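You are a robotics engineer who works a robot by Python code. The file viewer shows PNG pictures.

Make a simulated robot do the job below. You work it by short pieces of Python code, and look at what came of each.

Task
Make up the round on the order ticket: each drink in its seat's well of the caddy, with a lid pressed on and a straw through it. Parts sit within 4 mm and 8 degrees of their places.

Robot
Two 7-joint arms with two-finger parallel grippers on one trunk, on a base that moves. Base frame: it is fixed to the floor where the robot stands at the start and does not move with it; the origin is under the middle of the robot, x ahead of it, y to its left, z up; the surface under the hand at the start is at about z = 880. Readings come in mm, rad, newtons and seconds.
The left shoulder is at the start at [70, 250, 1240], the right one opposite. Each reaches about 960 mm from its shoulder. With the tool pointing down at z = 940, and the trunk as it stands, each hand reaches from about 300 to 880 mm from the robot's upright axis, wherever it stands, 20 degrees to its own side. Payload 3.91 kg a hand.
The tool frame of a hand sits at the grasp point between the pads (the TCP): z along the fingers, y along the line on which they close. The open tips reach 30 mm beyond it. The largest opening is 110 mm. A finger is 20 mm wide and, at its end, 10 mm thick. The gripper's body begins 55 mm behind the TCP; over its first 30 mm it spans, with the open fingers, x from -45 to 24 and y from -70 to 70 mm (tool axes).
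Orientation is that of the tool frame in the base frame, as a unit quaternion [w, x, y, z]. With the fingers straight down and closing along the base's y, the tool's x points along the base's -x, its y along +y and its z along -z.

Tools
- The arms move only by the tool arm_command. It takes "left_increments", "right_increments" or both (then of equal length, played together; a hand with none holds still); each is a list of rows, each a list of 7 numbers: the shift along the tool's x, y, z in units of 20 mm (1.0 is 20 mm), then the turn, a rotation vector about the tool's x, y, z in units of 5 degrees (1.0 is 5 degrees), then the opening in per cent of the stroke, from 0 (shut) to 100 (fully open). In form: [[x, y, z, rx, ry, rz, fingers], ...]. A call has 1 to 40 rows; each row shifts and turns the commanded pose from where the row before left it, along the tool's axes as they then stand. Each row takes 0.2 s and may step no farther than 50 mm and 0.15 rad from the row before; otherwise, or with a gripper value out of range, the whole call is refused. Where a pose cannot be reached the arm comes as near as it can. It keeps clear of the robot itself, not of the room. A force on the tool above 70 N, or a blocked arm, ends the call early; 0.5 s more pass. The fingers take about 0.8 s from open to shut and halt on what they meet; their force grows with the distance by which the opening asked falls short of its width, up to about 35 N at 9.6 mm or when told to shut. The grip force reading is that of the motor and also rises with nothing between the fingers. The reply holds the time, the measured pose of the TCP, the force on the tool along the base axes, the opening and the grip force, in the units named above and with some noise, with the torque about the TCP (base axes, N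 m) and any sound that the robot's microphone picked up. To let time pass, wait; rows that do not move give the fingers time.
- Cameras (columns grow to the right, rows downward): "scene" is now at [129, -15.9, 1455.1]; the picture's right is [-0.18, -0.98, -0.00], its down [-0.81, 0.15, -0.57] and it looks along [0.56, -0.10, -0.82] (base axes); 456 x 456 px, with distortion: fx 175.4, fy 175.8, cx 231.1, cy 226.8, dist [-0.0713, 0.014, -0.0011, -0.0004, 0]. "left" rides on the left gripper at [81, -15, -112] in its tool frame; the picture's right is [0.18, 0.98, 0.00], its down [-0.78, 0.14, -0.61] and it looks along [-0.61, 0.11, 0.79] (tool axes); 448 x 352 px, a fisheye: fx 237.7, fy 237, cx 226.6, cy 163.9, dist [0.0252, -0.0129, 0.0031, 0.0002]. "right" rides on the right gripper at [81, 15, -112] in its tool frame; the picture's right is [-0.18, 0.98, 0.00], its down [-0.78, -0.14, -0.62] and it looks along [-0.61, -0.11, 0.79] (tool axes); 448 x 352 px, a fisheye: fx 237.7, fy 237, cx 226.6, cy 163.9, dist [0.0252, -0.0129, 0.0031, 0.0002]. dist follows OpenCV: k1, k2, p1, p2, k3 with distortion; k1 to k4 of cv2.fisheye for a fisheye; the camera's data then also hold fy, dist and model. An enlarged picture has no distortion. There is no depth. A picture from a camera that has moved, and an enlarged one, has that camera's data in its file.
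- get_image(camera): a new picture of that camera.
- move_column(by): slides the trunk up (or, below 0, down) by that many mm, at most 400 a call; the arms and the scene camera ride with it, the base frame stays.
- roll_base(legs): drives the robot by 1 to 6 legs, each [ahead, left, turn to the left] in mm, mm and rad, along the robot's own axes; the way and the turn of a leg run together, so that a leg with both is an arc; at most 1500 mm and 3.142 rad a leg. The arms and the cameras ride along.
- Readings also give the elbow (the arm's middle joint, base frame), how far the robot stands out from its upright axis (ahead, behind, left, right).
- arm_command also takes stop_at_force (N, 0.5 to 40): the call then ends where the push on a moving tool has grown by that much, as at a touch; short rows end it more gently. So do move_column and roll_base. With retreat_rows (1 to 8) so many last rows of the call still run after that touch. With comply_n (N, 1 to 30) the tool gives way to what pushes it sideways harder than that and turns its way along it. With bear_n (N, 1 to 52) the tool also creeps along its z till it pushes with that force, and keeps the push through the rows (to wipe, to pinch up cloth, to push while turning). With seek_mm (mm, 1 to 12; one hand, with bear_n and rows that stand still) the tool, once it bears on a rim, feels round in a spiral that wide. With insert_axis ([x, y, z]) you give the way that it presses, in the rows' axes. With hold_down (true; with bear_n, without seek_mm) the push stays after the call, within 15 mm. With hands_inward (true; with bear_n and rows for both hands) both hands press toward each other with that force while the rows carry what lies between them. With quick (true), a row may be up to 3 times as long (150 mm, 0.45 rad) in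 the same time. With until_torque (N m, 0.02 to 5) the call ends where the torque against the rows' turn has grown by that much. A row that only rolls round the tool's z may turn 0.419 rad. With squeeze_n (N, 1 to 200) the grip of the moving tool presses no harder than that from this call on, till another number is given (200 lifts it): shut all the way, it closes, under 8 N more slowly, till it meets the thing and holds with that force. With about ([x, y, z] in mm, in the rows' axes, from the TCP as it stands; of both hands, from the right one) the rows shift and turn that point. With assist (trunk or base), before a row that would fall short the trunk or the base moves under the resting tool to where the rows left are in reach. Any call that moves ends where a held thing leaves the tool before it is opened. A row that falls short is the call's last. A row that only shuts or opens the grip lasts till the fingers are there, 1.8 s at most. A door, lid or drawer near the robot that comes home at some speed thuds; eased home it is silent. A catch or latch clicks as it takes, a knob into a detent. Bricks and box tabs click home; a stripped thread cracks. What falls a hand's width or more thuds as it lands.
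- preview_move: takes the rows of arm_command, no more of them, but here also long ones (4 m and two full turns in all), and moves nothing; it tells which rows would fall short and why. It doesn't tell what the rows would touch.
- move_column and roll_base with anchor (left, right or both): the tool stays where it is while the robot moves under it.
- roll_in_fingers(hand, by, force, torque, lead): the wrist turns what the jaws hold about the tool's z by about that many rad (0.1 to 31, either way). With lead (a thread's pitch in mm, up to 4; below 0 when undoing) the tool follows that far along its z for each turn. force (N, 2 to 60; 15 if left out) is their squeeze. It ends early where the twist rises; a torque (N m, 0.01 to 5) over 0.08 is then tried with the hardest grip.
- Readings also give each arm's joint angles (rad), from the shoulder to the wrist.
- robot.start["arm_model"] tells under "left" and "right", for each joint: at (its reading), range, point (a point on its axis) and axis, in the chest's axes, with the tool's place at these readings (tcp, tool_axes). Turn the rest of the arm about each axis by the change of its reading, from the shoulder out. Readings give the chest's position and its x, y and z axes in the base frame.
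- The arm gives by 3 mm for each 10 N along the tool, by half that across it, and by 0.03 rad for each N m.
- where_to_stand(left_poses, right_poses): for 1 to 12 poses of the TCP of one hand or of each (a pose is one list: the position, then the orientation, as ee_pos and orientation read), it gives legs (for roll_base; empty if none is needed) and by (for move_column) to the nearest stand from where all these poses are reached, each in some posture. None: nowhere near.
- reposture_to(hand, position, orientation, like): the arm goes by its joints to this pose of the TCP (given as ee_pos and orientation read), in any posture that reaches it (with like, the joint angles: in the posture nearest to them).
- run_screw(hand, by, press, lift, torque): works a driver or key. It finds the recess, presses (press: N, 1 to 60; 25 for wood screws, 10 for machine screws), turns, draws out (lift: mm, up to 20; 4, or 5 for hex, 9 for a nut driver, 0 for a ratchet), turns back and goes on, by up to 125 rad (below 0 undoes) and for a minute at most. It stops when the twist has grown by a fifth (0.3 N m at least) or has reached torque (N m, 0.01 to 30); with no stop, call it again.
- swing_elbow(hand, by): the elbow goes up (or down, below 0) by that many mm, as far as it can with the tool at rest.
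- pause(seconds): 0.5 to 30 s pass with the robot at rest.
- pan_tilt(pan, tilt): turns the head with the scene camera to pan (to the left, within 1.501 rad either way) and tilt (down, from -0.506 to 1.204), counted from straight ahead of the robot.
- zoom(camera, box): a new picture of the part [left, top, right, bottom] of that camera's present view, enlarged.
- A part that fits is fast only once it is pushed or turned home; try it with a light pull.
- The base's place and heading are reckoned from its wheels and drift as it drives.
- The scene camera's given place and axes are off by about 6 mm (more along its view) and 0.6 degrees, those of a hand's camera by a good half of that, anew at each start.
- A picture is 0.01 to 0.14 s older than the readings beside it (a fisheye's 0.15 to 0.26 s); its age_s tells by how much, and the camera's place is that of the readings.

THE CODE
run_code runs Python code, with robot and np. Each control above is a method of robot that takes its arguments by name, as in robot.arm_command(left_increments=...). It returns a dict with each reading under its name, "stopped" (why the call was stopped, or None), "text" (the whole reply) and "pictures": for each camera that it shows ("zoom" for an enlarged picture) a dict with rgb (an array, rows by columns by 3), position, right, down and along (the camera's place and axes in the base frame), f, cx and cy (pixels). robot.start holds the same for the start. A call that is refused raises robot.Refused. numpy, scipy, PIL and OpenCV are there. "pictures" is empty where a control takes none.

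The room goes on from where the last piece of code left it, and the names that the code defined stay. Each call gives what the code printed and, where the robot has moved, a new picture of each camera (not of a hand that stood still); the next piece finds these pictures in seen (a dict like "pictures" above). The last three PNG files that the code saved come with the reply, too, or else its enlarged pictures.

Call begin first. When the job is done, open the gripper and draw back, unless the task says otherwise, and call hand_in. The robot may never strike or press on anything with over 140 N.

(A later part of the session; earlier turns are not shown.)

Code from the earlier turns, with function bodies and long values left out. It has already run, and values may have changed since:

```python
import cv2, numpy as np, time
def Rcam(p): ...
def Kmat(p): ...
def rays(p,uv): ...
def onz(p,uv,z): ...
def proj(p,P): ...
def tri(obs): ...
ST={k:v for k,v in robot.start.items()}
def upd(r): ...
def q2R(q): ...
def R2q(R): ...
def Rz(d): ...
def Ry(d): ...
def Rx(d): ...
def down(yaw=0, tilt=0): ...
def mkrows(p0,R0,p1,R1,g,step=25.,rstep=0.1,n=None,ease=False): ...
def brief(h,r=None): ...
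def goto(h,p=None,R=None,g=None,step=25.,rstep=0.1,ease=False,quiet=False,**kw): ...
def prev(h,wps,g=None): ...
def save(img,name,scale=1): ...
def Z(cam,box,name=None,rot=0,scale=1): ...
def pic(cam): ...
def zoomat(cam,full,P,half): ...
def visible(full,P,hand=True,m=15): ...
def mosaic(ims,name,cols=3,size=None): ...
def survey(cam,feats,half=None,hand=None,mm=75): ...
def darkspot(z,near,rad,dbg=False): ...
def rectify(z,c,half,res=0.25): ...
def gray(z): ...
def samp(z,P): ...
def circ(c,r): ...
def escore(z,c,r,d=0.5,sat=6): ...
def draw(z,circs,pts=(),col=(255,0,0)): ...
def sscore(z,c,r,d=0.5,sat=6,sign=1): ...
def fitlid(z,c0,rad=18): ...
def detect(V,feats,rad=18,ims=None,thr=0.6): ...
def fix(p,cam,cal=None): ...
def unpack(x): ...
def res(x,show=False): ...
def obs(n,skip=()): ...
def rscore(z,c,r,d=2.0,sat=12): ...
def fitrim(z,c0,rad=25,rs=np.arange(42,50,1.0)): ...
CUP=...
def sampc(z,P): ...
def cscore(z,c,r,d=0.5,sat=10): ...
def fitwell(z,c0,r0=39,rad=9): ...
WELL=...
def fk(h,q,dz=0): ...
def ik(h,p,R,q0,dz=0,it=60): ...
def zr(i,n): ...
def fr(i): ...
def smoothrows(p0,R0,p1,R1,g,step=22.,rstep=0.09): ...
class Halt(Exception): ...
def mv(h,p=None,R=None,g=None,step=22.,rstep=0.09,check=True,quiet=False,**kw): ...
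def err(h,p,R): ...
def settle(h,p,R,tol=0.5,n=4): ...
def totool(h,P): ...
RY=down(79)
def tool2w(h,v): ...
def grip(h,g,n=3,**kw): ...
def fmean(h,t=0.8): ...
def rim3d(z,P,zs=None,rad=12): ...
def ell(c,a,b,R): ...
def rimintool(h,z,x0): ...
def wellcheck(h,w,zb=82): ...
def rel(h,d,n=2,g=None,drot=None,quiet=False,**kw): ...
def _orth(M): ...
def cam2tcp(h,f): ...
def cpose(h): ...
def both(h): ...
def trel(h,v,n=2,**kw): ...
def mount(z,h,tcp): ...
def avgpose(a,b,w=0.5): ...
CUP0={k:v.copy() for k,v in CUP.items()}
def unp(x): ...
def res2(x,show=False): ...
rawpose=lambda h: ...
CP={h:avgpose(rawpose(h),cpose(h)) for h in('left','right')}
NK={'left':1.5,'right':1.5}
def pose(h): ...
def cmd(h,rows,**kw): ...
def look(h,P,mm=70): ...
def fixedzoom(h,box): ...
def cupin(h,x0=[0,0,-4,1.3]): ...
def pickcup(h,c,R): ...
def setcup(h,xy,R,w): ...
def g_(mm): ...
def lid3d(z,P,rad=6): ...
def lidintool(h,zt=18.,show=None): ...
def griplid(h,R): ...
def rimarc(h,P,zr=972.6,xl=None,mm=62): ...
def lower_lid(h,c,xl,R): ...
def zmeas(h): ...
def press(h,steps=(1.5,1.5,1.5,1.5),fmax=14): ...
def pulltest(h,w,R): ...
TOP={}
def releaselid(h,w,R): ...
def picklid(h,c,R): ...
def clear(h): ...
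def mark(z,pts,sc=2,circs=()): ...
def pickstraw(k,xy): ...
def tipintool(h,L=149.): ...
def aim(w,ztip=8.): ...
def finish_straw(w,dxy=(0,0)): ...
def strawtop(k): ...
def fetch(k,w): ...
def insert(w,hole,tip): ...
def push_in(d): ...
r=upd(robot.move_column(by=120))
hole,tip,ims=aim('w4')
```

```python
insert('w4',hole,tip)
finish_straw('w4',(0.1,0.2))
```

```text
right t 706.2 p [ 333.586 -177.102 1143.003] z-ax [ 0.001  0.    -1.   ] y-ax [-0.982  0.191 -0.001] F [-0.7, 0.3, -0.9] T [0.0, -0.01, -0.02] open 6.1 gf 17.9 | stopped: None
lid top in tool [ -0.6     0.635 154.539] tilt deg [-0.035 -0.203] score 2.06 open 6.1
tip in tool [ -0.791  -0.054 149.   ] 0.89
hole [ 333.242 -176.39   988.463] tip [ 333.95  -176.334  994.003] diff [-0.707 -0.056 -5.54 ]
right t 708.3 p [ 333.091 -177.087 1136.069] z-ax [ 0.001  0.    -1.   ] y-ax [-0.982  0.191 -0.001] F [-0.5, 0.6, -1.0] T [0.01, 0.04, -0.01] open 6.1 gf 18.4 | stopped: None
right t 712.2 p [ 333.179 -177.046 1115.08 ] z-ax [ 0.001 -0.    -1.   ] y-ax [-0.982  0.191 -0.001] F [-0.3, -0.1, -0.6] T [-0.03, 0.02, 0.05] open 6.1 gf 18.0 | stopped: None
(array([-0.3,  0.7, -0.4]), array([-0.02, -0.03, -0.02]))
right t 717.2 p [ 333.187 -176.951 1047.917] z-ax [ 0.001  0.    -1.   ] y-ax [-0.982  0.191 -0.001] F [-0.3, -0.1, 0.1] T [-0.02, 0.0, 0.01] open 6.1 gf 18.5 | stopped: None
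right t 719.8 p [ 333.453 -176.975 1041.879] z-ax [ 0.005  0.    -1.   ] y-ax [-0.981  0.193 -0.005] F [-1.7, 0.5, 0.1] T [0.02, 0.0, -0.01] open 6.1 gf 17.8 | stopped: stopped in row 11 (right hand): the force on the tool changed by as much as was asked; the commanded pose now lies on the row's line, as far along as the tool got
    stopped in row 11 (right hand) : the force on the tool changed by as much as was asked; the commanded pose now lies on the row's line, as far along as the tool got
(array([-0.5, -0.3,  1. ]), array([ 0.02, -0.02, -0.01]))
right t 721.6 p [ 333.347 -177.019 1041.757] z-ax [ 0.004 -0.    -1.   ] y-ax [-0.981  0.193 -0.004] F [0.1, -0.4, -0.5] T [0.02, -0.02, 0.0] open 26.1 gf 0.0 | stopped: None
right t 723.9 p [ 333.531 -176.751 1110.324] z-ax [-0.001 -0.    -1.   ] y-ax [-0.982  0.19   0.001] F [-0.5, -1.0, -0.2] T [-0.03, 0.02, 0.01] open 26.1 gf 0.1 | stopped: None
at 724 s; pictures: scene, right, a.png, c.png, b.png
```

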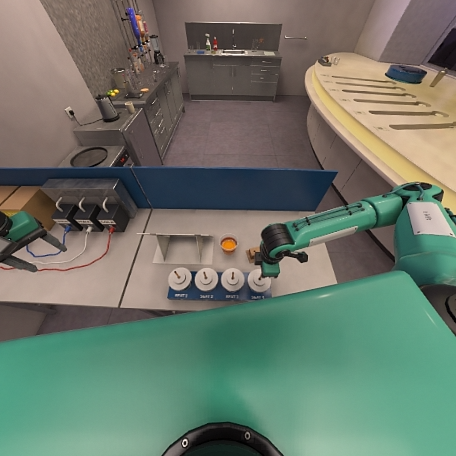

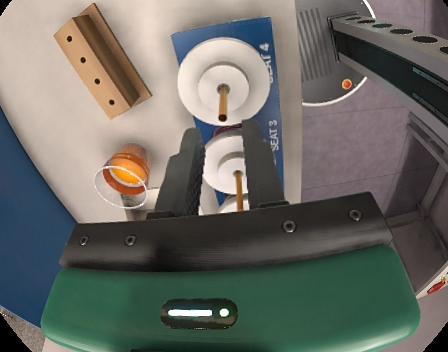

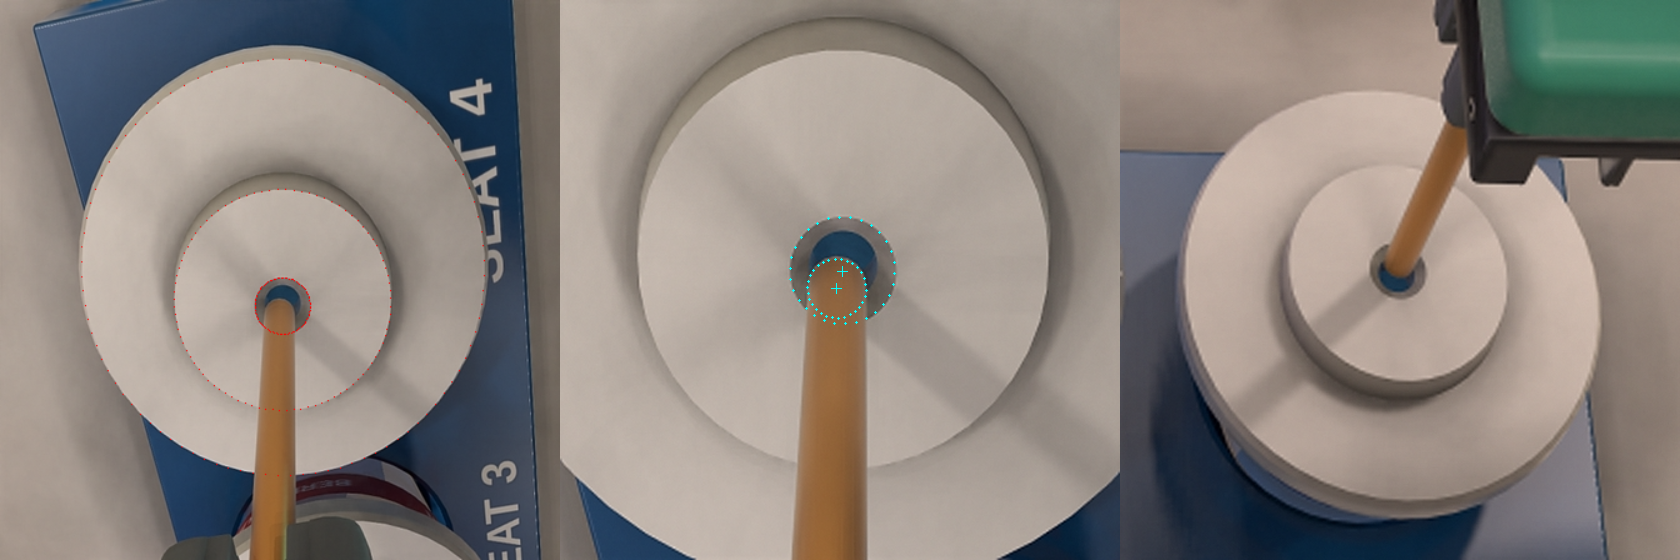

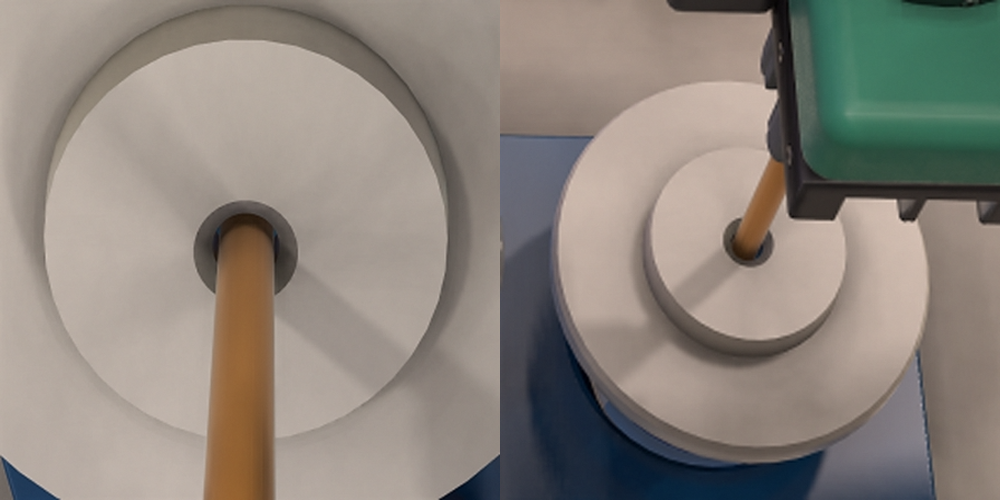

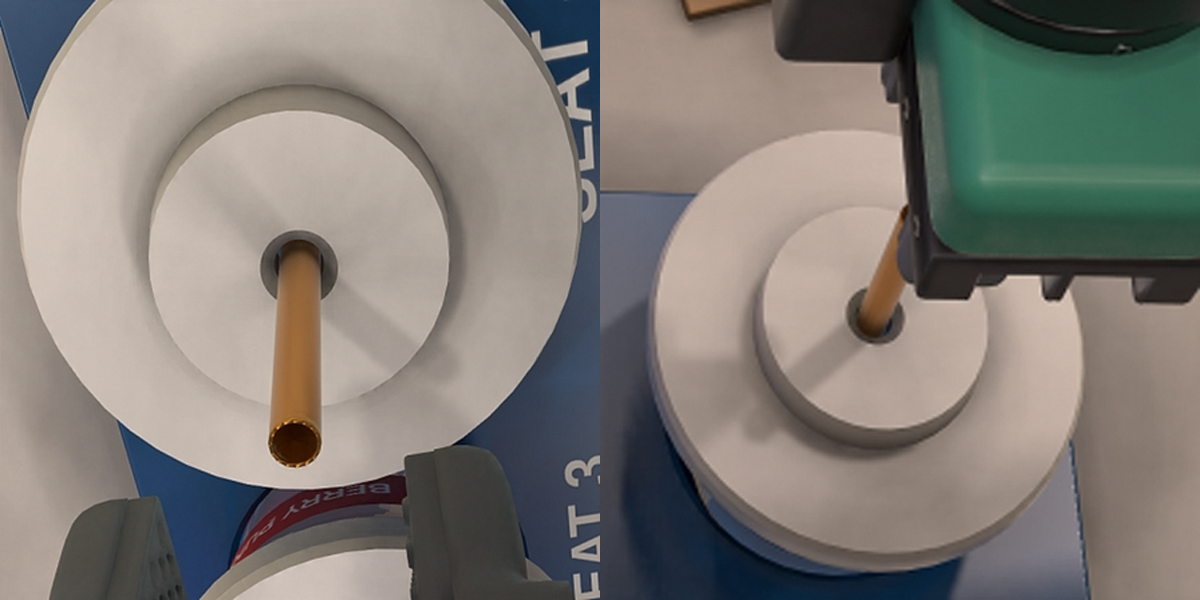

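```python
mv('right',[350,-180,1170],RY,step=20)
mv('right',[420,-40,1240],down(30,-15),g=100,step=25)
mv('right',[400,-20,1240],down(-11,-15),step=25)
fmean('right',1)
fa=fix(mount(pic('right'),'right',CP['right']),'right')
res_={}
ims=[]
for w in('w1','w2','w3','w4'):
    z=look('right',TOP[w],70);c,s=lid3d(z,TOP[w],5);res_[w]=(z,c)
    print(w,'lid top',c,round(s,2),'minus well',(c-WELL[w])[:2]);ims.append(draw(z,[(c,25)]))
zc=look('right',[365,-10,930],250)
mosaic(ims,'a.png',4,380)
im=mark(zc,[],2.5,[(WELL[w],39.1) for w in WELL]);save(im,'b.png')
mv('right',[430,-430,1260],down(30,0),step=30)
grip('left',100,n=3)
fmean('right',2)
zs=look('scene',[430,-30,930],330);save(zs['rgb'],'c.png',2.5)
z=look('right',CUP['orange']);print('orange',rim3d(z,CUP['orange'],[0],6),CUP0['orange'])
```

```text
right t 725.6 p [ 349.943 -180.056 1169.929] z-ax [-0. -0. -1.] y-ax [-0.982  0.19   0.   ] F [-0.3, -0.7, -0.3] T [-0.03, 0.04, 0.01] open 26.1 gf 0.1 | stopped: None
right t 728.8 p [ 419.94   -39.816 1239.78 ] z-ax [-0.226 -0.129 -0.966] y-ax [-0.5    0.866  0.002] F [0.1, 1.0, 0.1] T [0.04, -0.01, 0.0] open 109.9 gf 0.1 | stopped: None
right t 731.2 p [ 399.763  -19.884 1240.054] z-ax [-0.254  0.051 -0.966] y-ax [0.19  0.982 0.001] F [-0.7, -0.4, 0.6] T [-0.01, -0.02, 0.05] open 109.9 gf 0.1 | stopped: None
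w1 lid top [397.551 147.887 989.048] 0.93 minus well [ 0.075 -0.539]
w2 lid top [377.249  38.384 989.582] 1.0 minus well [ 0.394 -1.902]
w3 lid top [357.323 -69.279 989.975] 1.0 minus well [ 0.913 -1.612]
w4 lid top [ 334.158 -177.74   989.699] 0.94 minus well [-1.657 -1.916]
right t 736.1 p [ 430.66  -430.3   1260.131] z-ax [-0.001 -0.002 -1.   ] y-ax [-0.501  0.865 -0.001] F [0.6, -0.1, -0.7] T [0.04, 0.02, 0.01] open 109.9 gf 0.0 | stopped: None
left t 737.0 p [ 381.257  420.095 1318.855] z-ax [ 0.001 -0.007 -1.   ] y-ax [-0.644  0.765 -0.006] F [0.3, 0.2, 0.8] T [0.01, -0.03, -0.01] open 109.9 gf 0.1 | stopped: None
orange (array([546.264, -82.533, 966.315]), np.float32(0.10808586)) [547.2 -83.5 967.6]
at 739 s; pictures: scene, right, left, a.png, b.png, c.png
```

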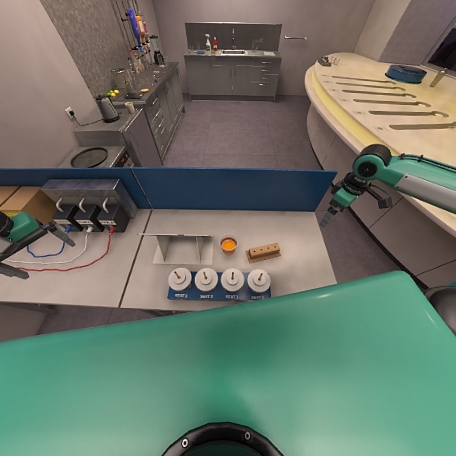

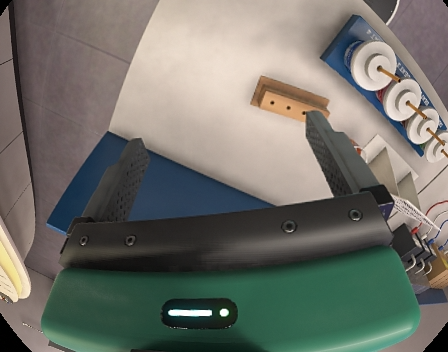

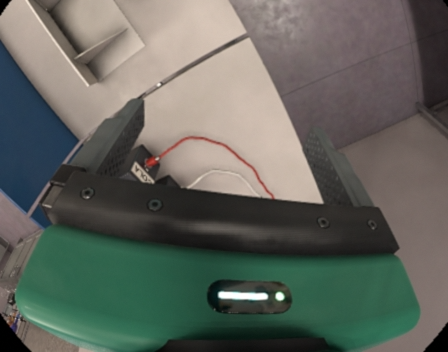

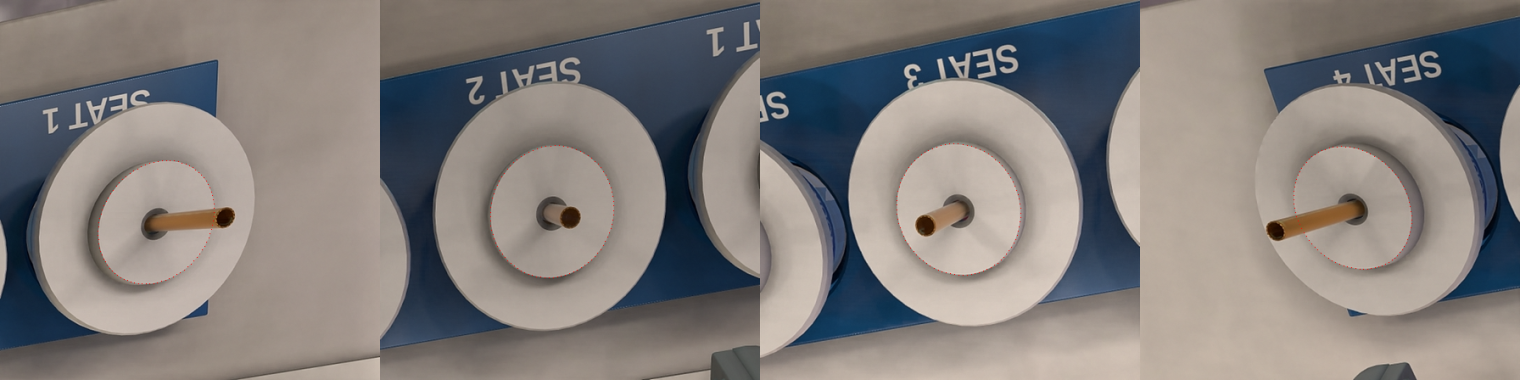

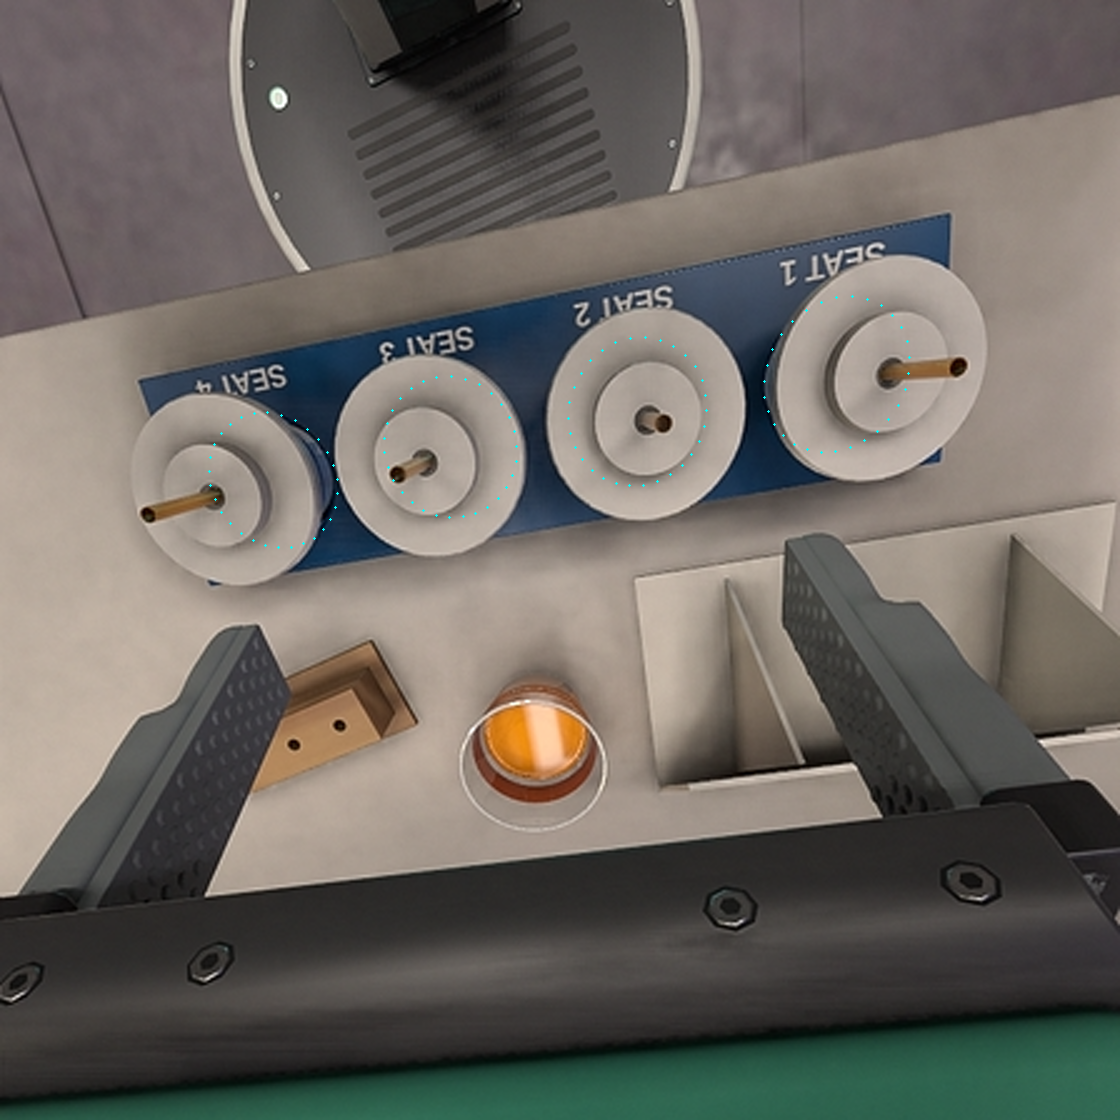

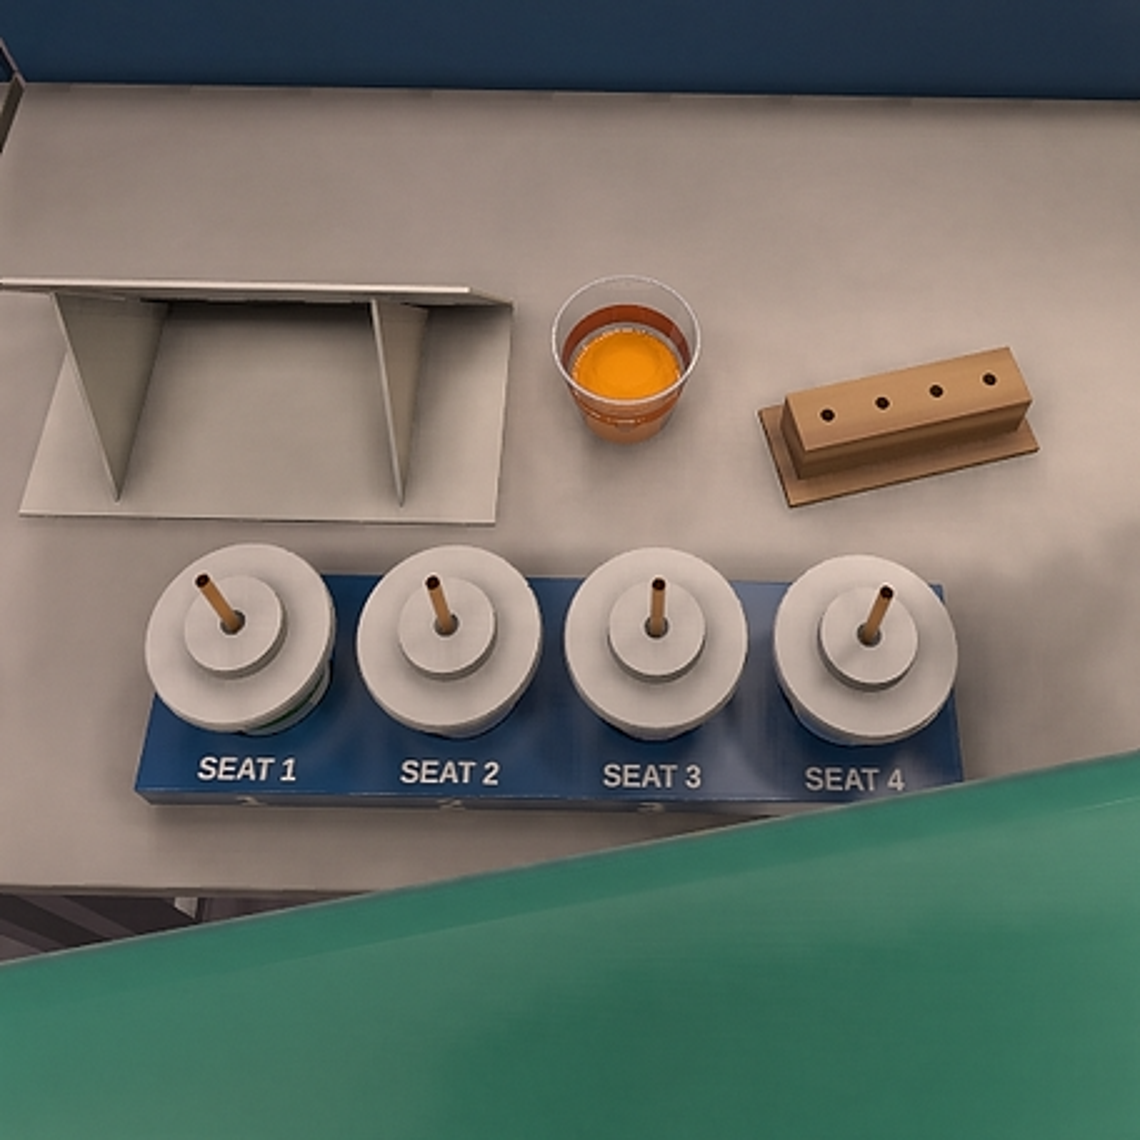

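```python
un=lambda p:(np.array(p)+.5)/2.5-.5
for w,a,b,ha,hb in[('w1',(958,366),(203,581),(889,371),(233,622)),('w2',(663,423),(432,582),(650,419),(446,624)),('w3',(397,473),(658,584),(425,461),(657,627)),('w4',(149,514),(887,593),(212,496),(869,636))]:
    T,e=tri([(zc,un(a)),(zs,un(b))]);H,e2=tri([(zc,un(ha)),(zs,un(hb))]);v=T-H
    print(w,'top',T,'hole',H,'lean deg',round(np.degrees(np.arctan2(np.linalg.norm(v[:2]),v[2])),1),e,e2)
print('orange',fitrim(zc,CUP['orange'],8),CUP['orange'])
print(ST['left_opening'],ST['right_opening'],ST['left_ee_pos'],ST['right_ee_pos'])
```

```text
w1 top [ 397.557  149.566 1051.778] hole [396.957 148.239 992.94 ] lean deg 1.4 [1.8, 1.8] [2.4, 2.4]
w2 top [ 376.108   39.274 1059.07 ] hole [376.848  39.975 996.296] lean deg 0.9 [1.6, 1.6] [1.0, 1.0]
w3 top [ 356.115  -66.515 1060.742] hole [356.478 -67.138 996.477] lean deg 0.6 [0.5, 0.5] [0.4, 0.4]
w4 top [ 334.254 -174.939 1054.98 ] hole [ 333.74  -175.269  993.737] lean deg 0.6 [0.2, 0.2] [0.4, 0.4]
orange (array([546.039, -85.433, 964.822]), np.float64(45.05900225761786), np.float32(0.68073356)) [546.181 -84.056 964.822]
109.9 109.9 [380.1, 420.0, 1319.5] [432.9, -431.1, 1260.4]
at 739 s; pictures: none, as the robot has not moved
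```

Request:
hand_in()

```text
Handed in.
```

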